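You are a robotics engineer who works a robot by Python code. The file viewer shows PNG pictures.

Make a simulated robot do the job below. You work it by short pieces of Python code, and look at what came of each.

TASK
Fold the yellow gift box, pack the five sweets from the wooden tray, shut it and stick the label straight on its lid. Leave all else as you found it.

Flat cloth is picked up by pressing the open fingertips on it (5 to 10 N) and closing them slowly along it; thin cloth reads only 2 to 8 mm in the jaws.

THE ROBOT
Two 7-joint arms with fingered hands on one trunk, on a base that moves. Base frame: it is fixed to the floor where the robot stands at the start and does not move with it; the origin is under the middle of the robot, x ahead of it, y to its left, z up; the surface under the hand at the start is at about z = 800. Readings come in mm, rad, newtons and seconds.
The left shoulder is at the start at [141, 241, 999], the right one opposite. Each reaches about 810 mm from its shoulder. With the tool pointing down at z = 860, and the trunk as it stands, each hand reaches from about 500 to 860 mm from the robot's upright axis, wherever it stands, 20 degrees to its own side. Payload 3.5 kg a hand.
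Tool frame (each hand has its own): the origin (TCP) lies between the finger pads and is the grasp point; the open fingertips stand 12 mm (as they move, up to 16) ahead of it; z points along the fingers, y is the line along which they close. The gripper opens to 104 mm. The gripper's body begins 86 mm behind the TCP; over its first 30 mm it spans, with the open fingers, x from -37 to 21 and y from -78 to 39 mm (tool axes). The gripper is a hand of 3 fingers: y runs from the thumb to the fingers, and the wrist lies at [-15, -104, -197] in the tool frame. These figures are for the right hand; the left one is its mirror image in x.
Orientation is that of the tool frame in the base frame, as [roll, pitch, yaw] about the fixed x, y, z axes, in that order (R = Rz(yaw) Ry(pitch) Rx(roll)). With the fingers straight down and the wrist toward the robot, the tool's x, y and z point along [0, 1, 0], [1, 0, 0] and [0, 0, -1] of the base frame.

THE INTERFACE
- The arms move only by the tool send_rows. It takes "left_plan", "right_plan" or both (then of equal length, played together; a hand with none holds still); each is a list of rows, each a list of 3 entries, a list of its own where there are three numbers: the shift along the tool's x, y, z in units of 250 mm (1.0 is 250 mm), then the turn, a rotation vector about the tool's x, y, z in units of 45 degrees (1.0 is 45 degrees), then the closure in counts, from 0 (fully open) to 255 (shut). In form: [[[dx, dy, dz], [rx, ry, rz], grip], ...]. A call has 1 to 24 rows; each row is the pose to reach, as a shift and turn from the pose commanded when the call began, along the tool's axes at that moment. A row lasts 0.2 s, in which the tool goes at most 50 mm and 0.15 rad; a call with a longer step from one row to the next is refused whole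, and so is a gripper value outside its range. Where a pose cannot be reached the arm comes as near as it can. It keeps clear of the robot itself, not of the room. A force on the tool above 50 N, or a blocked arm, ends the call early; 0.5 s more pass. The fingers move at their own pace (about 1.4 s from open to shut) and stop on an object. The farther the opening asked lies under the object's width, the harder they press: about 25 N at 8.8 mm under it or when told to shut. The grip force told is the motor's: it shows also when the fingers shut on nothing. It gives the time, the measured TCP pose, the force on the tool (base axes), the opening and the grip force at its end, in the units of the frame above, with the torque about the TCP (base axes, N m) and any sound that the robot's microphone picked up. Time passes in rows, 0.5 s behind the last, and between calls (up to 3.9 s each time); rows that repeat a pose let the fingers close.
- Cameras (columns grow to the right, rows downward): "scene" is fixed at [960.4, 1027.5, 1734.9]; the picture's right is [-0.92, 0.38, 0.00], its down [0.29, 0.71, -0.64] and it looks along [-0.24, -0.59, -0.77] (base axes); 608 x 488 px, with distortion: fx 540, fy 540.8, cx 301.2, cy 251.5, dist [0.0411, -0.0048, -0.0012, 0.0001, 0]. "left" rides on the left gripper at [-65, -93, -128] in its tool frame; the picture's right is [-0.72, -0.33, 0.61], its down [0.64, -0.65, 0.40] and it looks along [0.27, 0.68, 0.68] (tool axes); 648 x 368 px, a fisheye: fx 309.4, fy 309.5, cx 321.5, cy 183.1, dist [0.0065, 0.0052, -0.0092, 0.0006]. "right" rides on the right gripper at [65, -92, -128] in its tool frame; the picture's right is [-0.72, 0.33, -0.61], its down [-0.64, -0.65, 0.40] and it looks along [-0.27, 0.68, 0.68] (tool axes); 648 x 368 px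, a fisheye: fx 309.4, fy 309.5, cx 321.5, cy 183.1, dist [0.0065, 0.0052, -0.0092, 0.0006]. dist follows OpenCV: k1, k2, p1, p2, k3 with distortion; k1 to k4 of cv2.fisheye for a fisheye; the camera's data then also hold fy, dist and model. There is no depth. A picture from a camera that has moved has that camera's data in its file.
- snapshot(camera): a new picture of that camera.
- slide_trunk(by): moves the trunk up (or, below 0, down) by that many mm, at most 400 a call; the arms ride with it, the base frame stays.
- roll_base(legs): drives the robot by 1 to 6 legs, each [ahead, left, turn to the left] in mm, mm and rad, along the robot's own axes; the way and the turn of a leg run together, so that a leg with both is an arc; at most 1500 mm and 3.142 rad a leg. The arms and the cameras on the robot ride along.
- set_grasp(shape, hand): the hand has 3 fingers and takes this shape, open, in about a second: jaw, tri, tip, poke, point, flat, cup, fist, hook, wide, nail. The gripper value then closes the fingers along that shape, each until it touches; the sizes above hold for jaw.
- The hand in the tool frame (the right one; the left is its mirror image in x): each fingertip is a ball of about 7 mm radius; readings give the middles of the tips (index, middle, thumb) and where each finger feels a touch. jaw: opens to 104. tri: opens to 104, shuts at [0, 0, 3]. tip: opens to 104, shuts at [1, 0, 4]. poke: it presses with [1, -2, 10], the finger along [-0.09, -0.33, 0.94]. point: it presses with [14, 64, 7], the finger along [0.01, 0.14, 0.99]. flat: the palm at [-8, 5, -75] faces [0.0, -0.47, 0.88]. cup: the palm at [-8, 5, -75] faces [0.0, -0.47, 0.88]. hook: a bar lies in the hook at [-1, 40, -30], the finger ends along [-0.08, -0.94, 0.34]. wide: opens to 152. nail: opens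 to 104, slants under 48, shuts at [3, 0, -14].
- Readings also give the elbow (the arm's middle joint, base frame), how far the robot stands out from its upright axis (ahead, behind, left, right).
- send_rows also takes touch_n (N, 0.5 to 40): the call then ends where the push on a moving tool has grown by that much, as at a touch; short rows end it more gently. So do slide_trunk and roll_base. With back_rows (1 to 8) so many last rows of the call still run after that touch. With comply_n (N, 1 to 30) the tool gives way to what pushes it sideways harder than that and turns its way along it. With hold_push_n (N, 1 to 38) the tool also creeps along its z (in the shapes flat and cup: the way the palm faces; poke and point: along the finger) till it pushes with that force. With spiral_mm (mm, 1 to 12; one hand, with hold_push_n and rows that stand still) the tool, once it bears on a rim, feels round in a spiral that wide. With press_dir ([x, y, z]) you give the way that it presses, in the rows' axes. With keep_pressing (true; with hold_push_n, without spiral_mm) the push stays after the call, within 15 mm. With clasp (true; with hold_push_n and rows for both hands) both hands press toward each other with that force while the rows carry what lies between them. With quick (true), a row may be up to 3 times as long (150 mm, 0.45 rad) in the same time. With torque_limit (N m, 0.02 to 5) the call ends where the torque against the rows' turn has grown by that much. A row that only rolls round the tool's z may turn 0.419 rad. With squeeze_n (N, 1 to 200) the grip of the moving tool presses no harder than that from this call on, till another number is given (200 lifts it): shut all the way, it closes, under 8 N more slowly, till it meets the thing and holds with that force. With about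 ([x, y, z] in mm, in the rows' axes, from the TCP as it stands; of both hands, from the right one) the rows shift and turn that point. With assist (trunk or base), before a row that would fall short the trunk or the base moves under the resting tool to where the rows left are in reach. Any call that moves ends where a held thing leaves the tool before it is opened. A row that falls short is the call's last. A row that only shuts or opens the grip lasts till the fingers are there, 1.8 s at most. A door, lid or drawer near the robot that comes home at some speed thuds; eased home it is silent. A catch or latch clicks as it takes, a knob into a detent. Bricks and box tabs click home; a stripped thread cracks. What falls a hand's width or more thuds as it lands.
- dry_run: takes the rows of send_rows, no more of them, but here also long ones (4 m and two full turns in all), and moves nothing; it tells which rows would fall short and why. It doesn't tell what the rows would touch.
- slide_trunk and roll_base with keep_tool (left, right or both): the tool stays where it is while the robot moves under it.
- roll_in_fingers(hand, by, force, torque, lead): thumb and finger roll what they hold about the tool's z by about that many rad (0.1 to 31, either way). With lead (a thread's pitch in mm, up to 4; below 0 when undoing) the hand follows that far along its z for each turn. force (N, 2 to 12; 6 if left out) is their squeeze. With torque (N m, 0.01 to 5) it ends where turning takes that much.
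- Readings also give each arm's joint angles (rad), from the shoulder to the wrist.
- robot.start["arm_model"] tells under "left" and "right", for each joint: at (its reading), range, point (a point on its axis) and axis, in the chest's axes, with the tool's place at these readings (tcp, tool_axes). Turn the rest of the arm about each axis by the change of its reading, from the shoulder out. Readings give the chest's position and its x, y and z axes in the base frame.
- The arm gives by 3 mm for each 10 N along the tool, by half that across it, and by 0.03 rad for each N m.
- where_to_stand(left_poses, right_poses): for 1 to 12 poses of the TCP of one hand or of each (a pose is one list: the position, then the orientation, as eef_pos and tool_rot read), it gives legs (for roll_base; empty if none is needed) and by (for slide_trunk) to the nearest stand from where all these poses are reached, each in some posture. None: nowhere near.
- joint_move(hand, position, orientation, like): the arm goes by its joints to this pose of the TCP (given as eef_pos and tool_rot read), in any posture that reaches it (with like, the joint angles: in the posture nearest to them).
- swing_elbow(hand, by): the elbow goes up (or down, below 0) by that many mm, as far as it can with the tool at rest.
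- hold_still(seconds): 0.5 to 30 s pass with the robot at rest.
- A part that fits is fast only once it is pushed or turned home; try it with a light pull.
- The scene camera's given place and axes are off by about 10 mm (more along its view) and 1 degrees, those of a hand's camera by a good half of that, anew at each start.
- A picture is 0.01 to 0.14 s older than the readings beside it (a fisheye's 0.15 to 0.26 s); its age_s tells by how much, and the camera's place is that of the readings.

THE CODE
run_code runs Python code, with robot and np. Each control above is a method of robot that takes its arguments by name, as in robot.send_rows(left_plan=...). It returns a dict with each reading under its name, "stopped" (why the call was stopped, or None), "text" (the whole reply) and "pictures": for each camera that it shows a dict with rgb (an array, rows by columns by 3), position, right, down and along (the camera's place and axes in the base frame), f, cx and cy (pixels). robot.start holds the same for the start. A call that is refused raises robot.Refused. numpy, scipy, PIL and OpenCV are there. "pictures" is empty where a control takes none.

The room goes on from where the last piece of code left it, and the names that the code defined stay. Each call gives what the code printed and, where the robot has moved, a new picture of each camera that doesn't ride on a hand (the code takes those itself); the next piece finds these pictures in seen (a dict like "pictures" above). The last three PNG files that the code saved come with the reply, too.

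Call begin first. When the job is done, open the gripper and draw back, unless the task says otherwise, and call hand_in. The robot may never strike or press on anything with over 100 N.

Request:
begin()

```text
The code runs in /workdir/runs/start0.
time: 0.0
left_eef_pos: [489.6, 298.9, 987.5]
left_tool_rot: [-3.141, 0.0, 1.571]
left_contact_force: [0.3, 0.5, 0.4]
left_ft_torque: [0.02, 0.01, -0.03]
left_finger_gap: 103.7
left_grasp_force: 0.2
left_shape: jaw
left_fingertips: [[-6.0, 58.2, 3.7], [11.0, 59.6, 3.3], [-0.5, -58.8, 2.0]]
left_joint angles: [1.672, 1.038, -0.49, 2.197, 1.372, -2.011, 0.881]
left_elbow: [306.4, 494.5, 983.2]
right_eef_pos: [549.6, -64.8, 1022.0]
right_tool_rot: [3.139, 0.0, 1.572]
right_contact_force: [0.6, -0.9, -0.7]
right_ft_torque: [0.02, 0.03, 0.04]
right_finger_gap: 103.7
right_grasp_force: 0.1
right_shape: jaw
right_fingertips: [[5.5, 58.6, 3.1], [-10.7, 58.5, 4.1], [-0.2, -59.4, 2.1]]
right_joint angles: [2.11, 0.33, -1.028, 1.791, 1.199, -2.011, 1.258]
right_elbow: [427.2, -315.9, 1070.6]
trunk travel left (down, up): [-100.0, 654.0]
robot x, y, heading: [3.1, -0.6, -0.001]
stands out: [624.0, 240.0, 571.0, 382.0]
chest position: [122.0, -0.2, 1005.6]
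chest axes: [[0.9405, 0.0, -0.3397], [0.0, 1.0, 0.0], [0.3397, 0.0, 0.9405]]
at 0 s; pictures: scene
```

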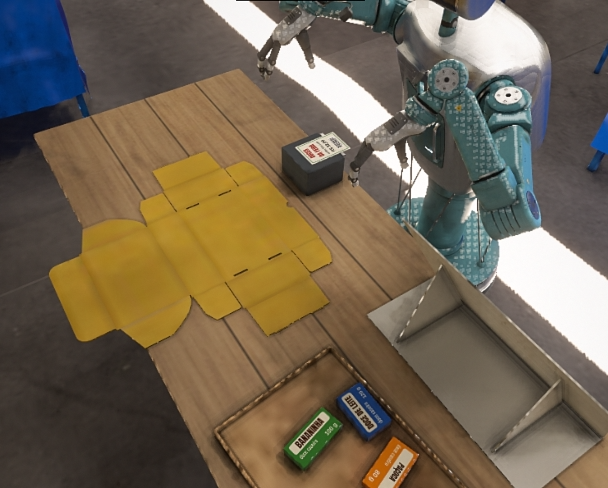

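```python
from PIL import Image
import cv2, json
def show(p,name,scale=2,crop=None):
    a=p['rgb'] if isinstance(p,dict) else p
    im=Image.fromarray(np.asarray(a).astype(np.uint8))
    if crop: im=im.crop(crop)
    im=im.resize((int(im.width*scale),int(im.height*scale)),Image.LANCZOS)
    im.save(name)
print(robot.start.keys())
print(robot.start['arm_model'])
r=robot.snapshot(camera='scene'); print(r.keys()); print(r['text'])
S0=r['pictures']['scene']; print({k:v for k,v in S0.items() if k!='rgb'})
show(S0,'scene.png',2.5)
for c in ['left','right']:
    r=robot.snapshot(camera=c); p=r['pictures'][c]; print({k:v for k,v in p.items() if k!='rgb'}); show(p,c+'.png',2)
```

```text
dict_keys(['stopped', 'text', 'time', 'left_eef_pos', 'left_tool_rot', 'left_contact_force', 'left_ft_torque', 'left_finger_gap', 'left_grasp_force', 'left_shape', 'left_fingertips', 'left_joint angles', 'left_elbow', 'right_eef_pos', 'right_tool_rot', 'right_contact_force', 'right_ft_torque', 'right_finger_gap', 'right_grasp_force', 'right_shape', 'right_fingertips', 'right_joint angles', 'right_elbow', 'trunk travel left (down, up)', 'robot x, y, heading', 'stands out', 'chest position', 'chest axes', 'pictures', 'arm_model'])
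{'left': {'at': [1.6722, 1.03865, -0.49009, 2.19754, 1.37148, -2.0101, 0.88209], 'range': [[-1.15192, 2.96706], [-0.40143, 2.56563], [-2.56563, 2.56563], [0.03491, 2.51327], [-2.86234, 2.86234], [-2.00713, 2.00713], [-3.00197, 3.00197]], 'point': [[20.0, 173.5, 0.0], [20.0, 240.5, 0.0], [65.7, 318.5, 4.7], [181.3, 493.6, 41.9], [194.6, 447.3, 122.2], [186.7, 315.0, 257.4], [232.8, 315.0, 227.3]], 'axis': [[0.0, -1.0, 0.0], [-0.1013, 0.0, 0.9949], [-0.5048, -0.8617, -0.0514], [0.804, -0.4477, -0.3913], [0.0416, 0.6988, -0.7141], [-0.4221, -0.6355, -0.6465], [-0.8373, -0.0001, 0.5467]], 'slides': [False, False, False, False, False, False, False], 'tcp': [352.0, 299.9, 107.3], 'tool_axes': [[0.0, 1.0, 0.0001], [0.9405, 0.0, 0.3397], [0.3397, 0.0001, -0.9405]]}, 'right': {'at': [2.1101, 0.33039, -1.02835, 1.79123, 1.19904, -2.0101, 1.25821], 'range': [[-1.15192, 2.96706], [-0.40143, 2.56563], [-2.56563, 2.56563], [0.03491, 2.51327], [-2.86234, 2.86234], [-2.00713, 2.00713], [-3.00197, 3.00197]], 'point': [[20.0, -173.5, 0.0], [20.0, -240.5, 0.0], [93.4, -269.9, 44.0], [264.0, -315.1, 163.4], [268.5, -242.3, 222.1], [229.9, -79.2, 310.2], [276.0, -79.3, 280.1]], 'axis': [[0.0, -1.0, 0.0], [0.5136, 0.0, -0.858], [0.8116, -0.3244, 0.4858], [-0.5836, -0.4883, 0.6489], [-0.2035, 0.8615, 0.4652], [0.5204, -0.3072, 0.7967], [0.8371, -0.0005, -0.547]], 'slides': [False, False, False, False, False, False, False], 'tcp': [395.1, -64.3, 160.1], 'tool_axes': [[0.0002, 1.0, -0.0005], [0.9407, 0.0, 0.3394], [0.3394, -0.0005, -0.9407]]}}
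dict_keys(['stopped', 'text', 'taken', 'pictures'])
taken
{'position': array([ 960.4, 1027.5, 1734.9]), 'right': array([-0.9249,  0.3801,  0.    ]), 'down': array([ 0.2931,  0.7131, -0.6368]), 'along': array([-0.2421, -0.589 , -0.771 ]), 'f': 540.0, 'cx': 301.2, 'cy': 251.5, 'fy': 540.8, 'dist': array([ 0.0411, -0.0048, -0.0012,  0.0001,  0.    ]), 'model': 'radial', 'age_s': 0.028}
{'position': array([ 397.4,  234.7, 1116.1]), 'right': array([-0.3256, -0.7194, -0.6136]), 'down': array([-0.652 ,  0.6408, -0.4054]), 'along': array([ 0.6848,  0.268 , -0.6777]), 'f': 309.4, 'cx': 321.5, 'cy': 183.1, 'fy': 309.5, 'dist': array([ 0.0065,  0.0052, -0.0092,  0.0006]), 'model': 'fisheye', 'age_s': 0.225}
{'position': array([ 455.4,    1.4, 1150. ]), 'right': array([ 0.3265, -0.7186,  0.614 ]), 'down': array([-0.6521, -0.6414, -0.4041]), 'along': array([ 0.6842, -0.2685, -0.678 ]), 'f': 309.4, 'cx': 321.5, 'cy': 183.1, 'fy': 309.5, 'dist': array([ 0.0065,  0.0052, -0.0092,  0.0006]), 'model': 'fisheye', 'age_s': 0.212}
at 0 s; pictures: scene.png, left.png, right.png
```

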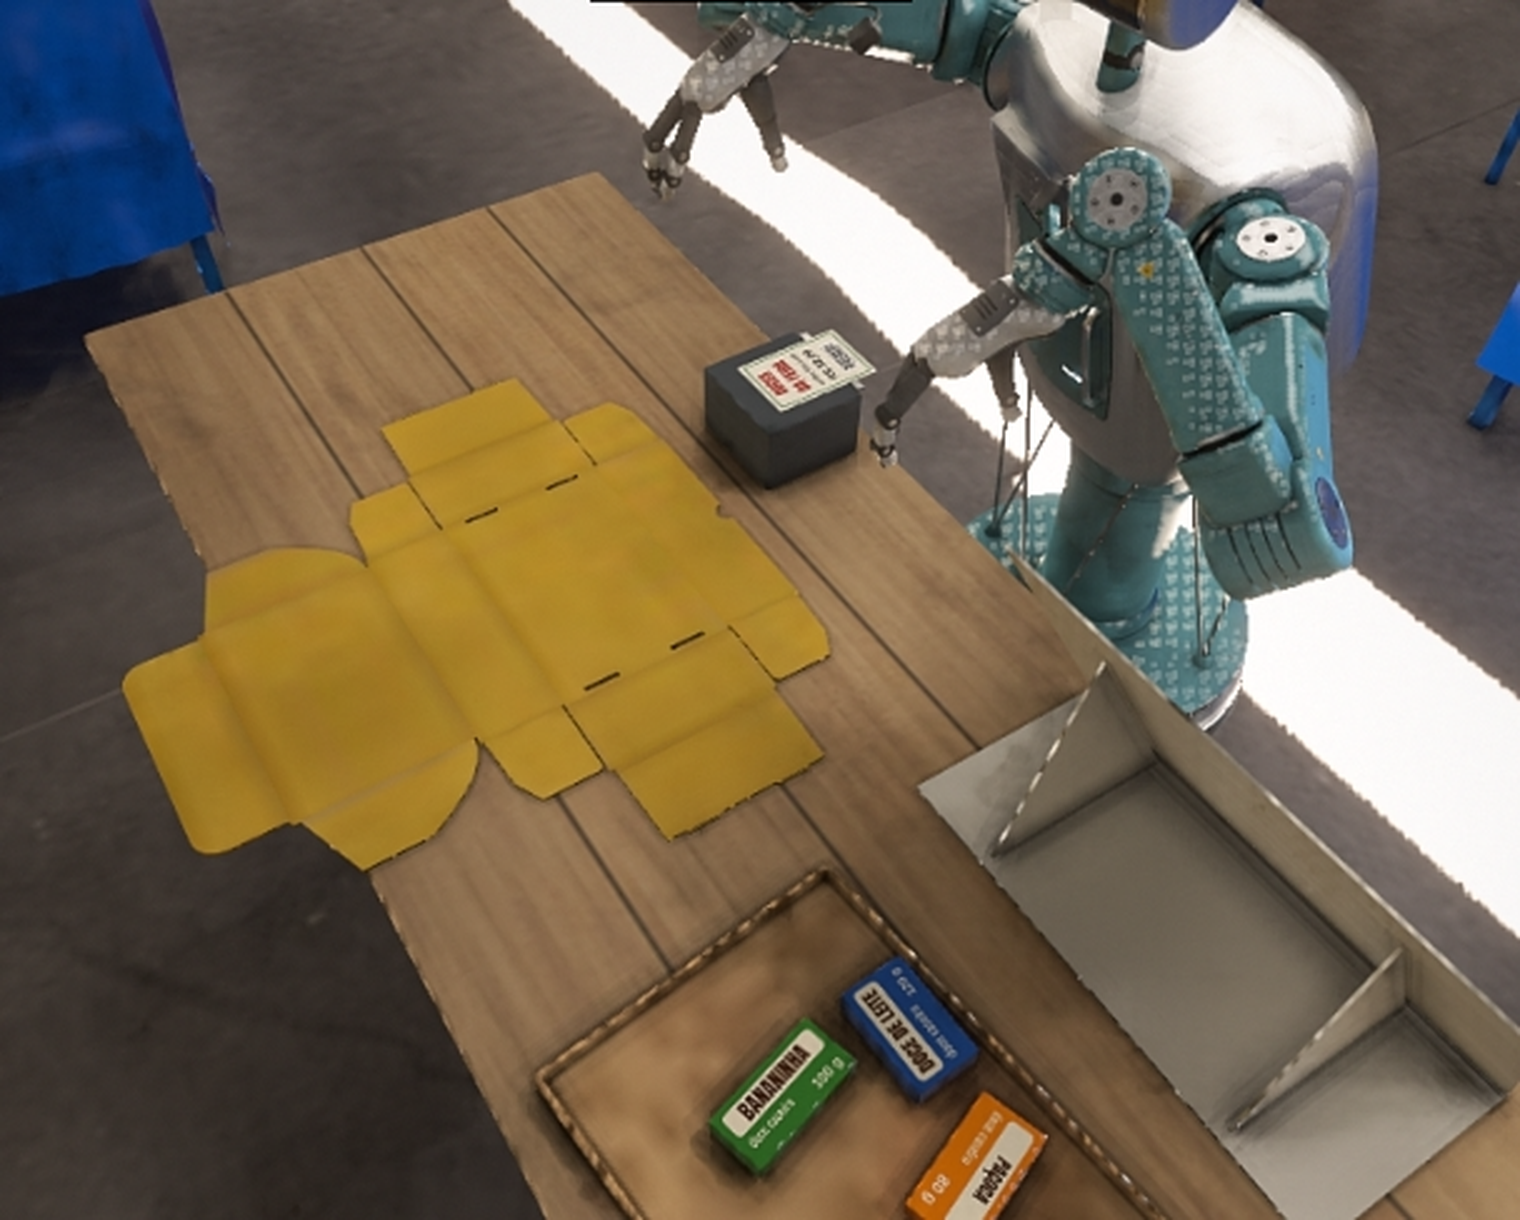

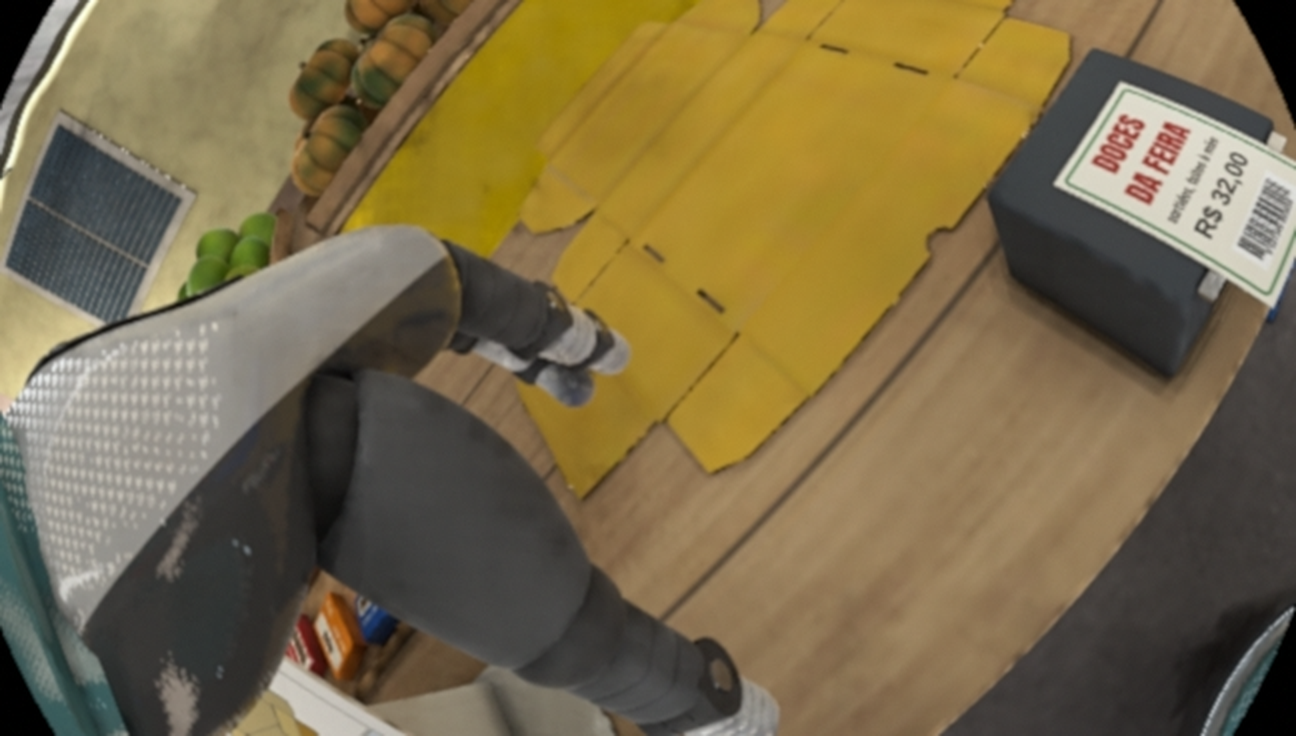

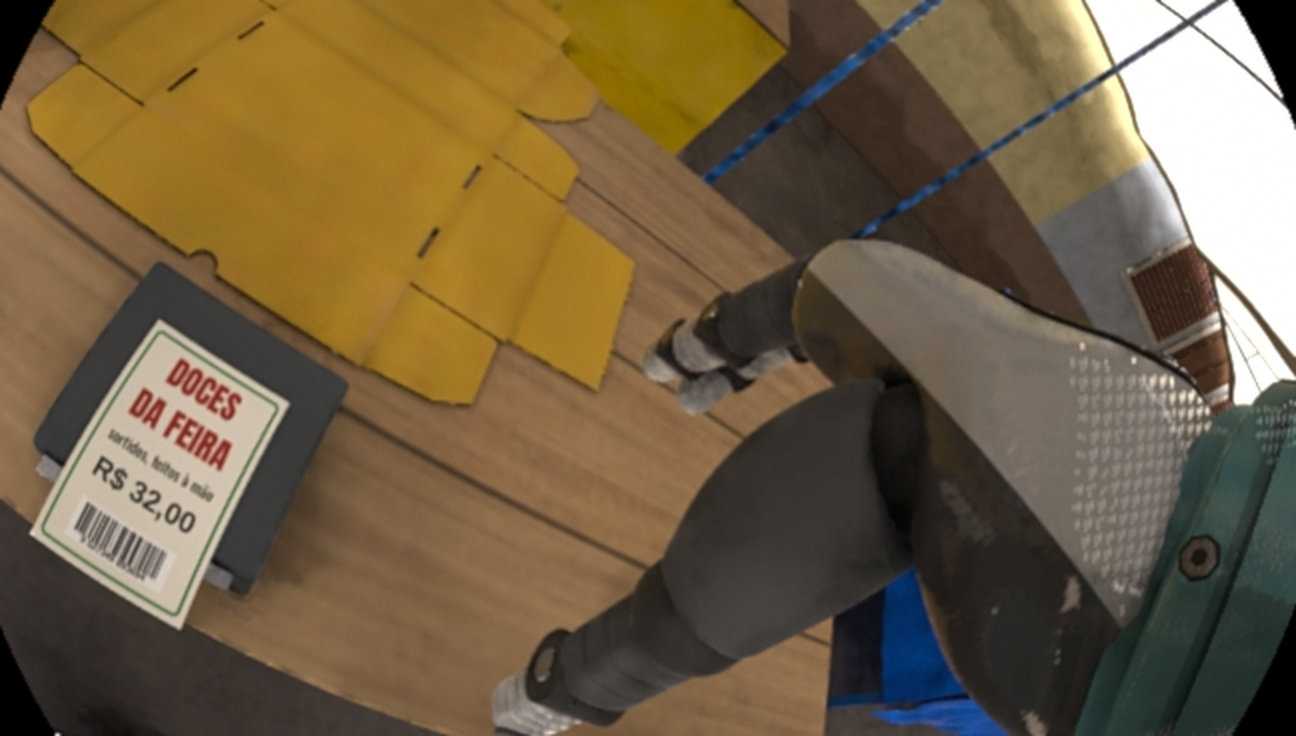

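```python
from scipy.spatial.transform import Rotation as Rot
from PIL import ImageDraw
np.set_printoptions(precision=1,suppress=True,linewidth=160)
def camR(p):
    R=np.array([p['right'],p['down'],p['along']],float)
    U,_,Vt=np.linalg.svd(R); return U@Vt
def proj(p,P):
    P=np.asarray(P,float); sh=P.shape[:-1]; P=P.reshape(-1,3)
    Q=(P-np.asarray(p['position']))@camR(p).T
    d=p['dist']
    if p['model']=='fisheye':
        r=np.hypot(Q[:,0],Q[:,1]); th=np.arctan2(r,Q[:,2])
        td=th*(1+d[0]*th**2+d[1]*th**4+d[2]*th**6+d[3]*th**8)
        s=td/np.maximum(r,1e-9); x=Q[:,0]*s; y=Q[:,1]*s
        bad=th>1.3
    else:
        a=Q[:,0]/Q[:,2]; b=Q[:,1]/Q[:,2]; r2=a*a+b*b
        k=1+d[0]*r2+d[1]*r2**2+d[4]*r2**3
        x=a*k+2*d[2]*a*b+d[3]*(r2+2*a*a); y=b*k+d[2]*(r2+2*b*b)+2*d[3]*a*b
        bad=(Q[:,2]<=0)|(r2>1.5)
    uv=np.stack([x*p['f']+p['cx'],y*p['fy']+p['cy']],-1); uv[bad]=-1e4
    return uv.reshape(*sh,2)
def ray(p,u,v):
    K=np.array([[p['f'],0,p['cx']],[0,p['fy'],p['cy']],[0,0,1.]])
    if p['model']=='fisheye':
        x=(u-p['cx'])/p['f']; y=(v-p['cy'])/p['fy']; td=np.hypot(x,y); th=td; d=p['dist']
        for i in range(20): th=td/(1+d[0]*th**2+d[1]*th**4+d[2]*th**6+d[3]*th**8)
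        s=np.sin(th)/max(td,1e-9); q=np.array([x*s,y*s,np.cos(th)])
    else:
        n=cv2.undistortPoints(np.array([[[u,v]]],float),K,np.asarray(p['dist'],float))[0,0]; q=np.array([n[0],n[1],1.]); q/=np.linalg.norm(q)
    return camR(p).T@q
def hit(p,u,v,z=800):
    d=ray(p,u,v); o=np.asarray(p['position'],float); return o+d*(z-o[2])/d[2]
def tri(obs):
    A=np.zeros((3,3)); b=np.zeros(3)
    for p,u,v in obs:
        d=ray(p,u,v); M=np.eye(3)-np.outer(d,d); A+=M; b+=M@np.asarray(p['position'])
    X=np.linalg.solve(A,b)
    return X,[float(np.linalg.norm(np.cross(X-p['position'],ray(p,u,v)))) for p,u,v in obs]
def ortho(p,name,x0,x1,y0,y1,z=800,s=2,grid=50,marks=None):
    # x up, y left
    xs=np.arange(x1,x0,-1/s); ys=np.arange(y1,y0,-1/s)
    X,Y=np.meshgrid(xs,ys,indexing='ij'); P=np.stack([X,Y,np.full_like(X,z)],-1)
    uv=proj(p,P).astype(np.float32)
    im=cv2.remap(np.asarray(p['rgb']).astype(np.uint8),uv[...,0],uv[...,1],cv2.INTER_CUBIC)
    raw=im.copy()
    im=Image.fromarray(im); d=ImageDraw.Draw(im)
    if grid:
        for x in range(int(np.ceil(x0/grid)*grid),int(x1),grid):
            d.text((2,(x1-x)*s-5),str(x),fill=(0,255,255))
            for y in range(int(np.ceil(y0/grid)*grid),int(y1),grid):
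                c=((y1-y)*s,(x1-x)*s); d.line([c[0]-4,c[1],c[0]+4,c[1]],fill=(0,255,255)); d.line([c[0],c[1]-4,c[0],c[1]+4],fill=(0,255,255))
        for y in range(int(np.ceil(y0/grid)*grid),int(y1),grid): d.text(((y1-y)*s-8,2),str(y),fill=(0,255,255))
    if marks is not None:
        for m in marks:
            c=((y1-m[1])*s,(x1-m[0])*s); d.ellipse([c[0]-3,c[1]-3,c[0]+3,c[1]+3],outline=(255,0,0))
    if name: im.save(name)
    return raw
def snap(c): return robot.snapshot(camera=c)['pictures'][c]
L0=snap('left'); R0=snap('right')
ortho(S0,'o_scene.png',300,1150,-350,950,s=1.2)
ortho(L0,'o_left.png',350,1100,-200,500,s=1.6)
ortho(R0,'o_right.png',350,1100,-200,500,s=1.6)
```

```text
at 0 s; pictures: o_scene.png, o_left.png, o_right.png
```

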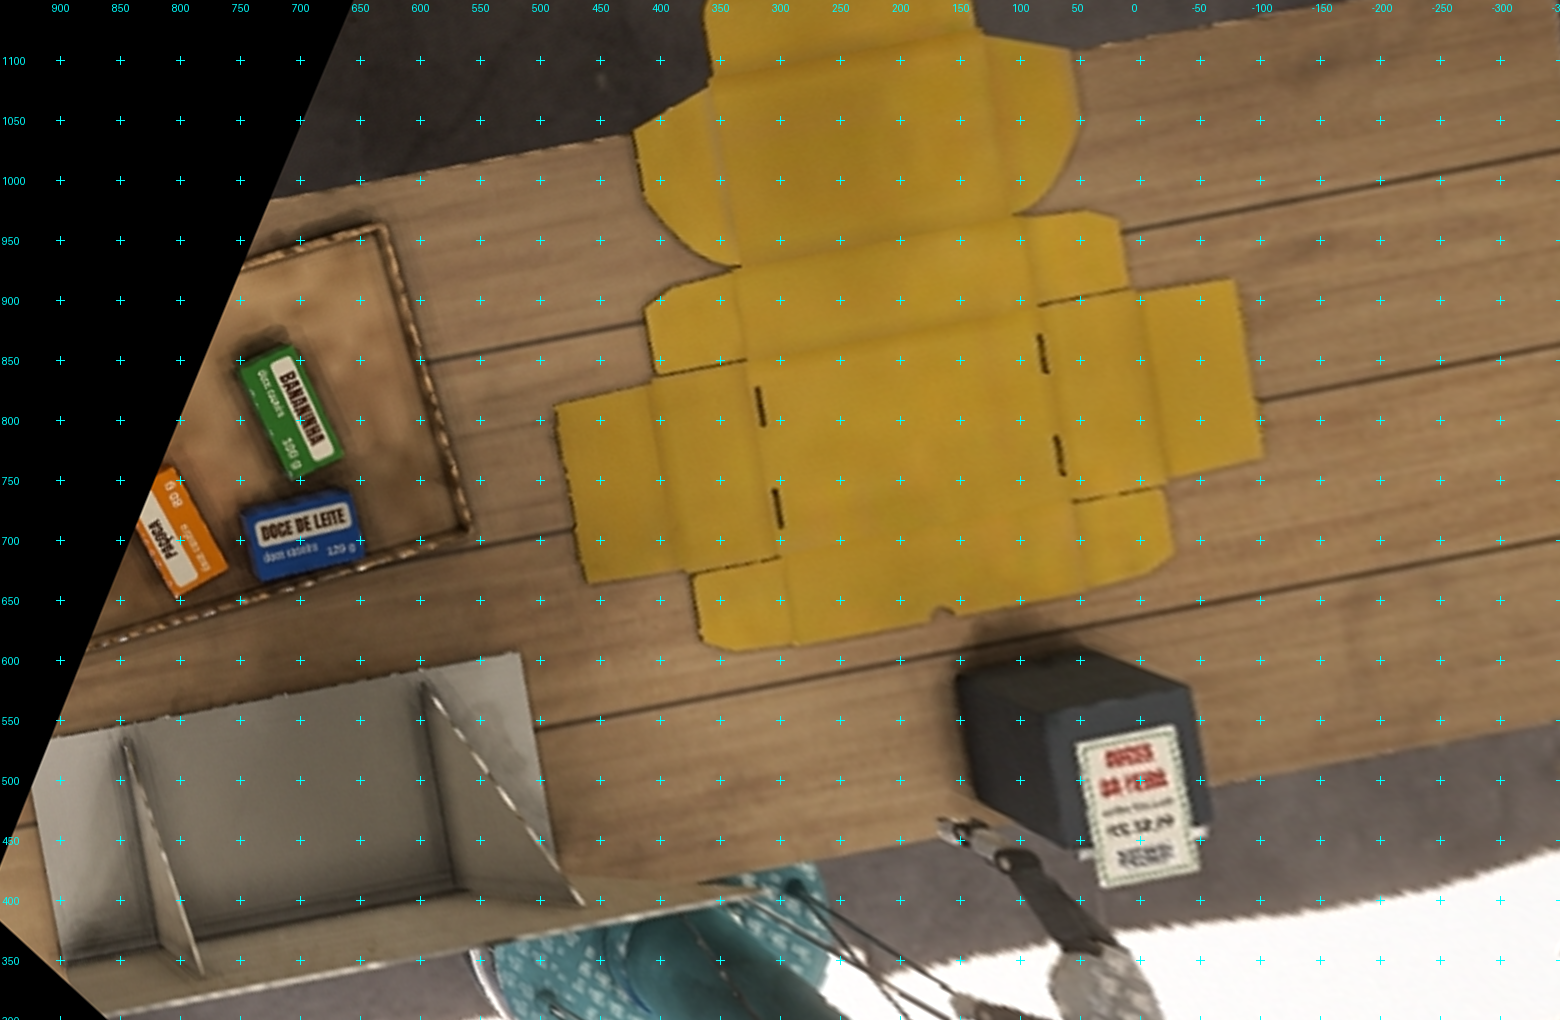

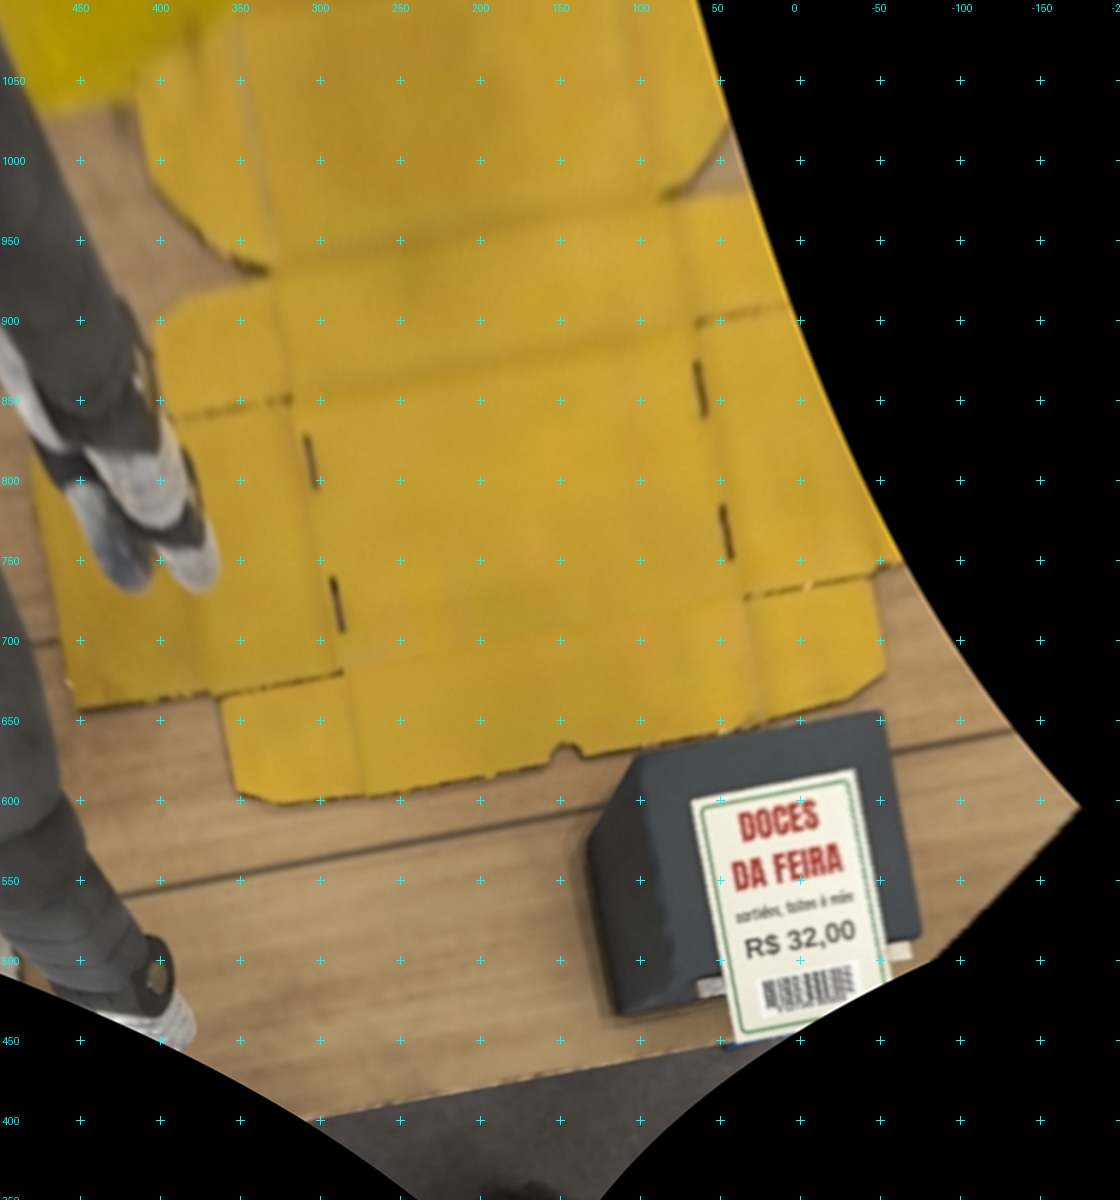

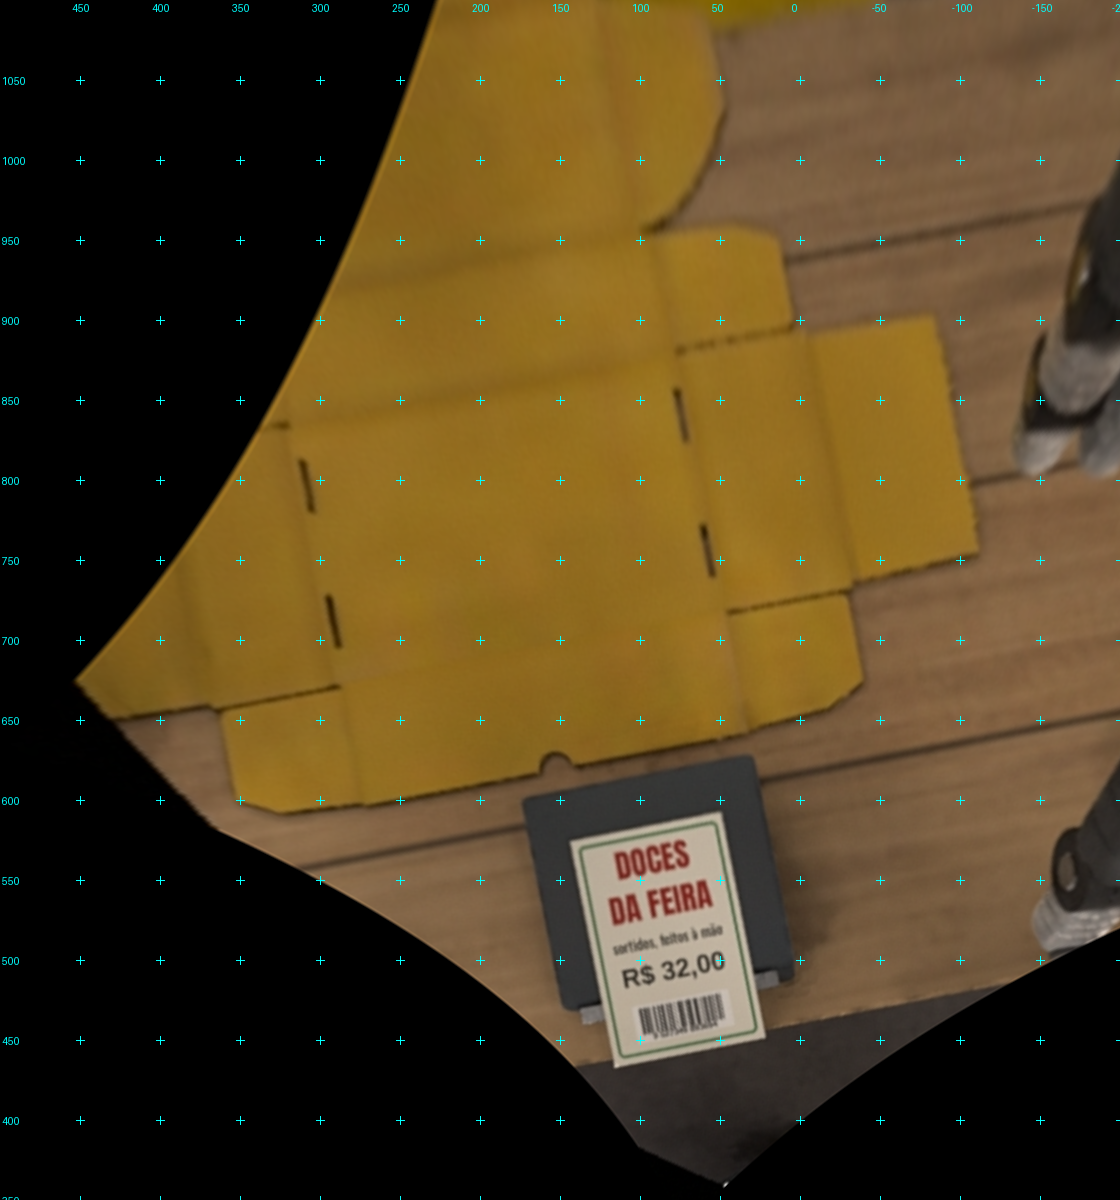

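```python
ST={'r':robot.start}
GR={'left':0,'right':0}
def upd(r):
    if 'left_eef_pos' in r: ST['r']=r
    return r
def pose(h):
    r=ST['r']; return np.array(r[h+'_eef_pos'],float), Rot.from_euler('xyz',r[h+'_tool_rot']).as_matrix()
def brief(r,hs=('left','right')):
    s='t=%.1f stopped=%s'%(r['time'],r['stopped'])
    for h in hs:
        s+='\n %s p=%s rpy=%s F=%s T=%s gap=%s gf=%s'%(h[0],np.round(r[h+'_eef_pos'],1),np.round(np.degrees(r[h+'_tool_rot']),1),r[h+'_contact_force'],r[h+'_ft_torque'],r[h+'_finger_gap'],r[h+'_grasp_force'])
    for k in r:
        if k not in robot.start and k not in('pictures',): s+='\n  %s: %s'%(k,r[k])
    print(s)
show(S0,'a.png',5,crop=(30,130,350,360))
show(L0,'b.png',4,crop=(230,0,560,260))
show(R0,'c.png',4,crop=(0,0,340,230))
```

```text
at 0 s; pictures: a.png, b.png, c.png
```

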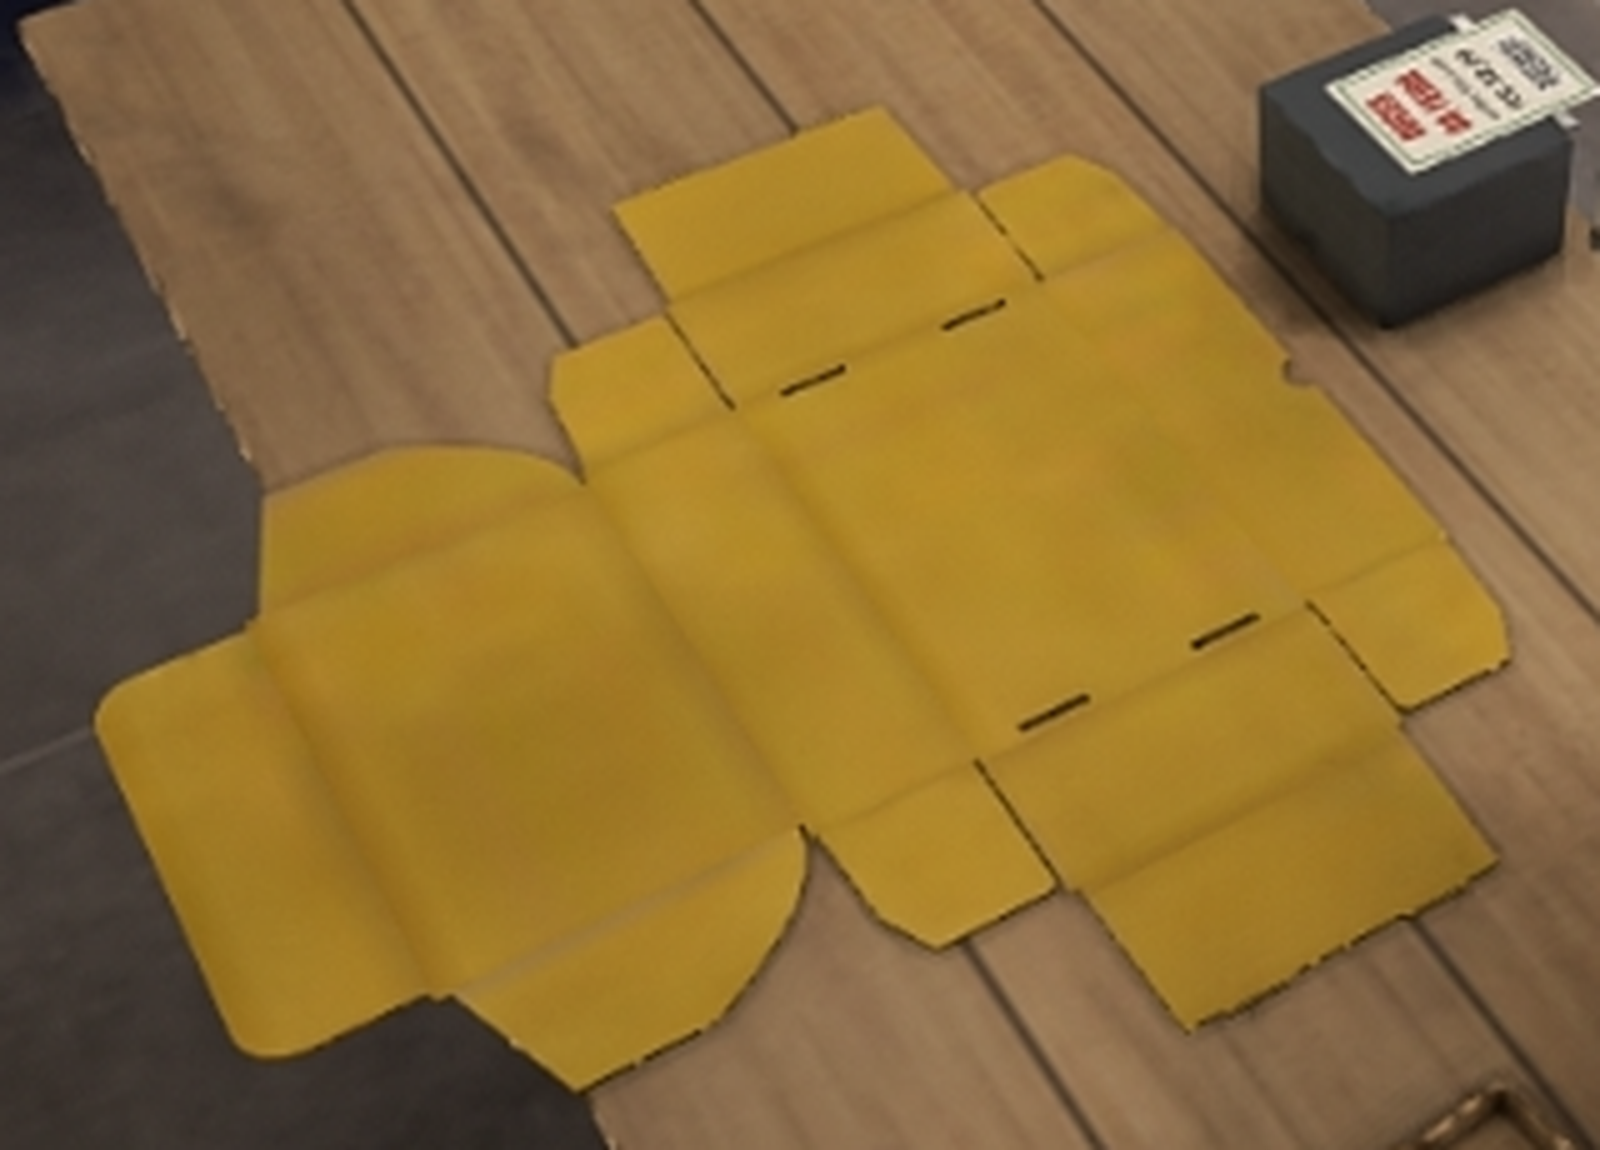

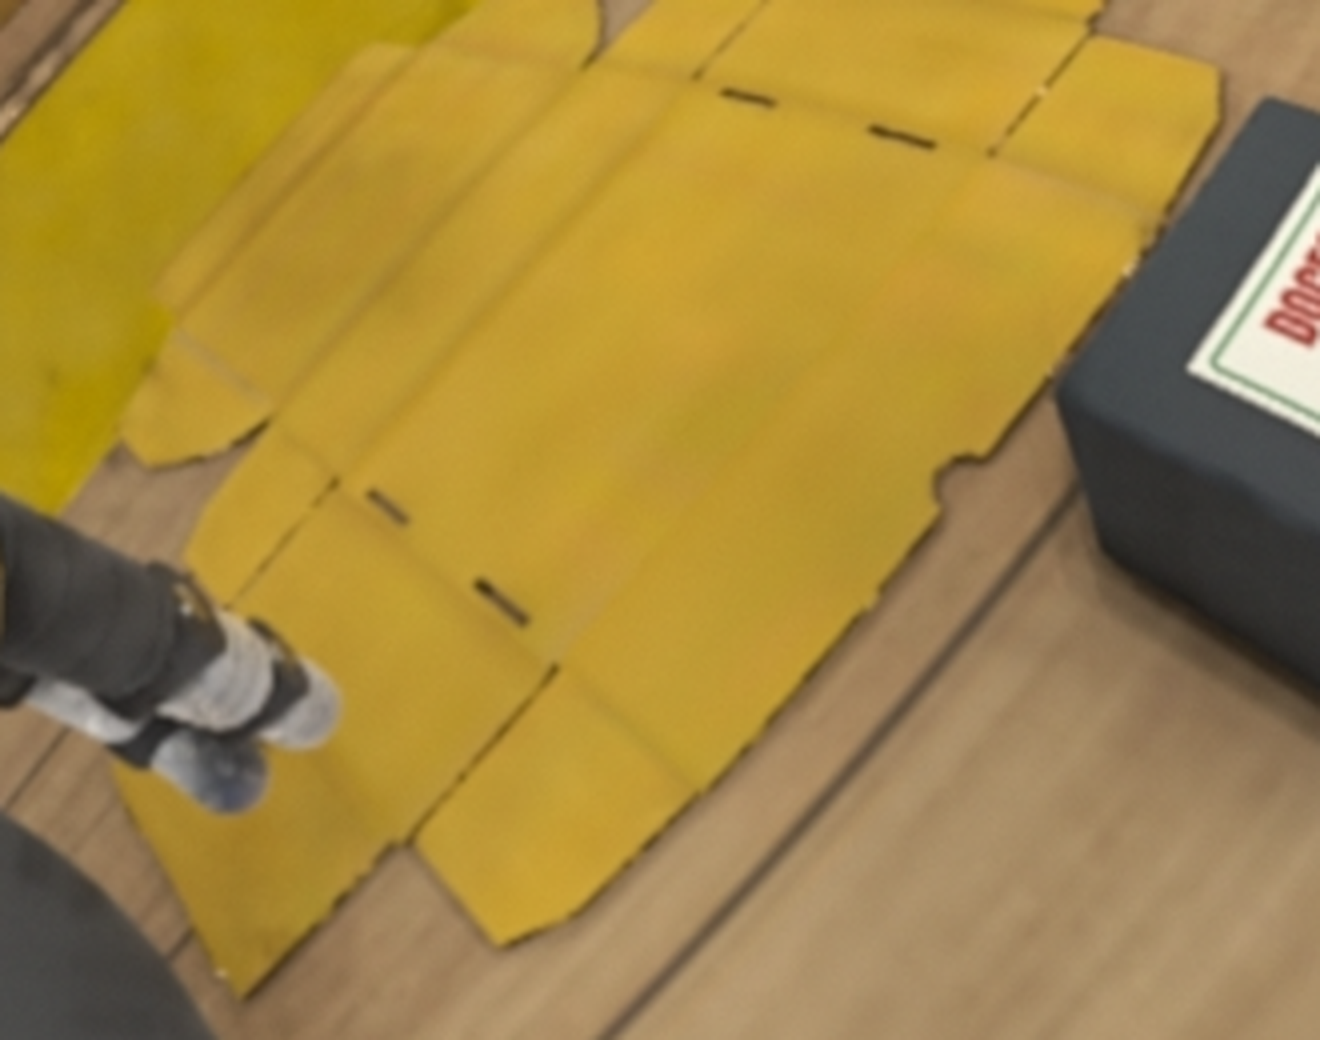

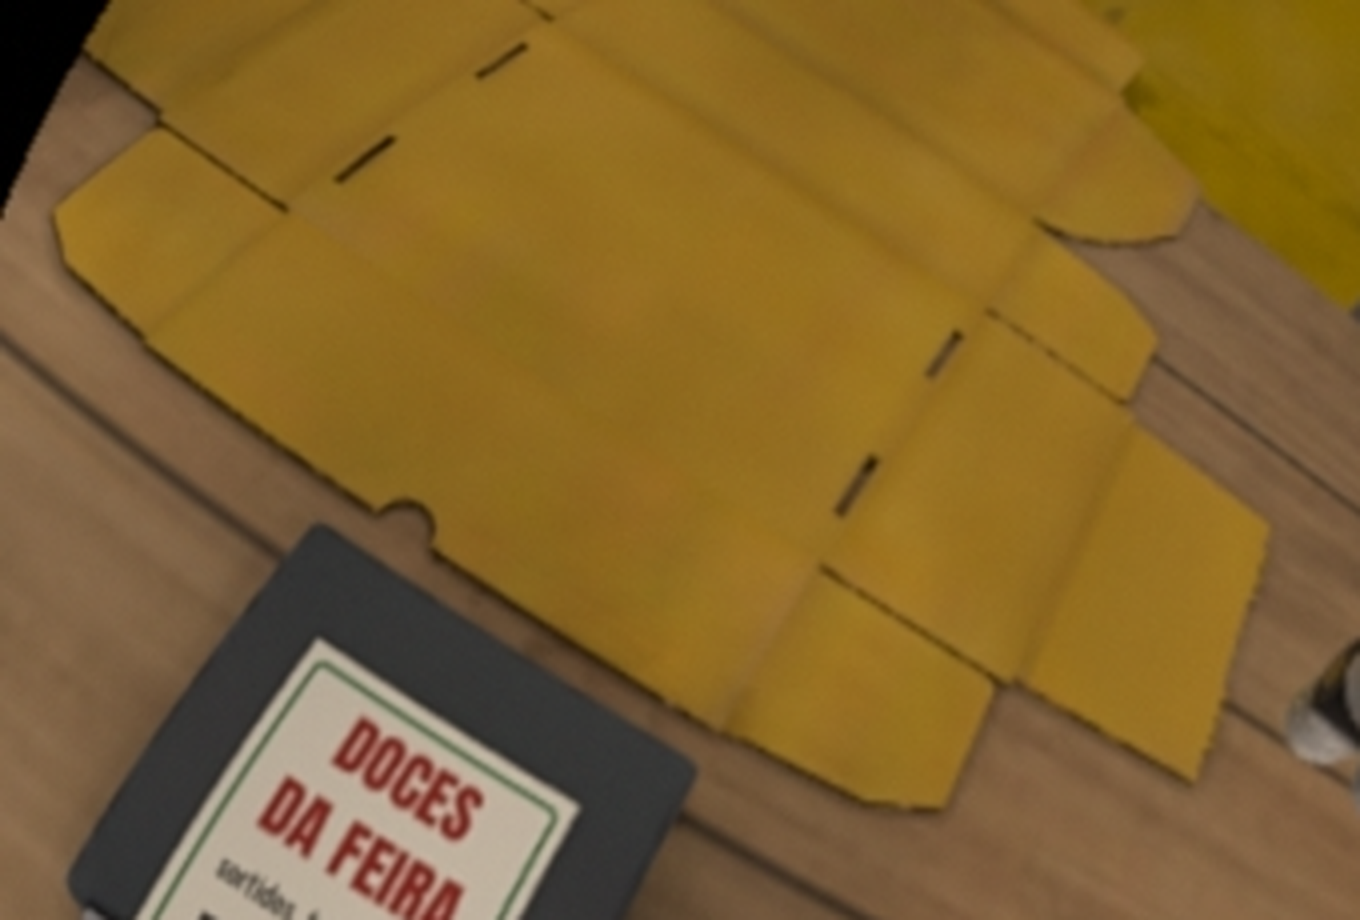

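```python
from scipy.spatial.transform import Slerp
def Rz(d): return Rot.from_euler('z',d,degrees=True).as_matrix()
def Ry(d): return Rot.from_euler('y',d,degrees=True).as_matrix()
def Rx(d): return Rot.from_euler('x',d,degrees=True).as_matrix()
RD=np.array([[0,1,0],[1,0,0],[0,0,-1.]]).T
def cmdpose(h):
    p,R=pose(h); F=np.array(ST['r'][h+'_contact_force'],float)
    if np.linalg.norm(F)>2.5:
        f=R.T@F; p=p-R@(f*np.array([.15,.15,.3]))
    return p,R
def interp(a,b,n):
    rv=Rot.from_matrix(a[1].T@b[1]).as_rotvec()
    return [(a[0]+(b[0]-a[0])*i/n, a[1]@Rot.from_rotvec(rv*i/n).as_matrix()) for i in range(1,n+1)]
def nsteps(a,b,v,w):
    return max(1,int(np.ceil(max(np.linalg.norm(np.asarray(b[0])-a[0])/v, np.linalg.norm(Rot.from_matrix(a[1].T@b[1]).as_rotvec())/w))))
def torows(base,ps,g):
    p0,R0_=base; out=[]
    for i,(p,R) in enumerate(ps):
        gi=g[i] if hasattr(g,'__len__') else g
        out.append([list(map(float,R0_.T@(np.asarray(p)-p0)/250)), list(map(float,Rot.from_matrix(R0_.T@R).as_rotvec()/(np.pi/4))), float(gi)])
    return out
def plan(ways,v=30,w=0.1):
    # ways: {hand:[(p,R),...]} same number of waypoints
    hs=list(ways); cur={h:cmdpose(h) for h in hs}; seq={h:[] for h in hs}
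    for k in range(len(ways[hs[0]])):
        tg={h:(np.asarray(ways[h][k][0],float),ways[h][k][1] if ways[h][k][1] is not None else cur[h][1]) for h in hs}
        n=max(nsteps(cur[h],tg[h],v,w) for h in hs)
        for h in hs: seq[h]+=interp(cur[h],tg[h],n); cur[h]=tg[h]
    return seq
def move(left=None,right=None,v=30,w=0.1,grip=None,quiet=False,settle=0,**kw):
    ways={}
    for h,t in (('left',left),('right',right)):
        if t is not None: ways[h]=t if isinstance(t,list) else [t]
    if grip: GR.update(grip)
    seq=plan(ways,v,w)
    for h in seq: seq[h]+= [seq[h][-1]]*settle
    base={h:cmdpose(h) for h in seq}; N=len(next(iter(seq.values())))
    for i in range(0,N,24):
        args={h+'_plan':torows(base[h],seq[h][i:i+24],GR[h]) for h in seq}
        r=upd(robot.send_rows(**args,**kw))
        if r['stopped']: break
        base={h:seq[h][min(i+23,N-1)] for h in seq}
        bad=[h for h in seq if np.linalg.norm(cmdpose(h)[0]-base[h][0])>12]
        if bad: print('!! fell short',bad,[np.round(cmdpose(h)[0]-base[h][0],1) for h in bad]); print(r['text'][:600]); break
    if not quiet: brief(r,tuple(seq))
    return r
def dry(left=None,right=None):
    args={}
    for h,t in (('left',left),('right',right)):
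        if t is not None:
            t=t if isinstance(t,list) else [t]
            args[h+'_plan']=torows(cmdpose(h),t,GR[h])
    r=robot.dry_run(**args); print(r['text']); return r
def grip(h,g,n=1,**kw):
    GR[h]=g; r=upd(robot.send_rows(**{h+'_plan':[[[0,0,0],[0,0,0],g]]*n},**kw)); return r
def shape(h,s):
    GR[h]=0; return upd(robot.set_grasp(shape=s,hand=h))
r=upd(robot.slide_trunk(by=200)); print(r['text'])
L1=snap('left'); R1=snap('right'); show(L1,'left.png'); show(R1,'right.png')
```

```text
time: 3.1
left_eef_pos: [491.3, 300.7, 1187.8]
left_tool_rot: [-3.14, 0.0, 1.571]
left_contact_force: [-0.6, 1.4, 0.6]
left_ft_torque: [-0.06, 0.05, 0.01]
left_finger_gap: 103.7
left_grasp_force: 0.0
left_shape: jaw
left_fingertips: [[-6.0, 58.2, 3.7], [11.0, 59.6, 3.3], [-0.5, -58.8, 2.0]]
left_joint angles: [1.445, 0.878, -0.555, 1.943, 1.138, -1.962, 0.696]
left_elbow: [268.6, 463.9, 1180.9]
right_eef_pos: [547.9, -63.7, 1221.6]
right_tool_rot: [3.141, 0.0, 1.572]
right_contact_force: [0.1, -0.9, 0.0]
right_ft_torque: [0.02, -0.01, 0.0]
right_finger_gap: 103.7
right_grasp_force: 0.1
right_shape: jaw
right_fingertips: [[5.5, 58.6, 3.1], [-10.7, 58.5, 4.1], [-0.2, -59.4, 2.1]]
right_joint angles: [1.737, 0.188, -0.86, 1.497, 0.867, -1.997, 0.93]
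right_elbow: [362.7, -274.6, 1236.0]
trunk travel left (down, up): [-300.0, 454.0]
robot x, y, heading: [3.2, -0.6, -0.001]
stands out: [624.0, 240.0, 541.0, 348.0]
chest position: [44.1, 0.0, 1208.8]
chest axes: [[0.9921, 0.0, -0.1252], [0.0, 1.0, 0.0], [0.1252, 0.0, 0.9921]]
at 3 s; pictures: scene, left.png, right.png
```

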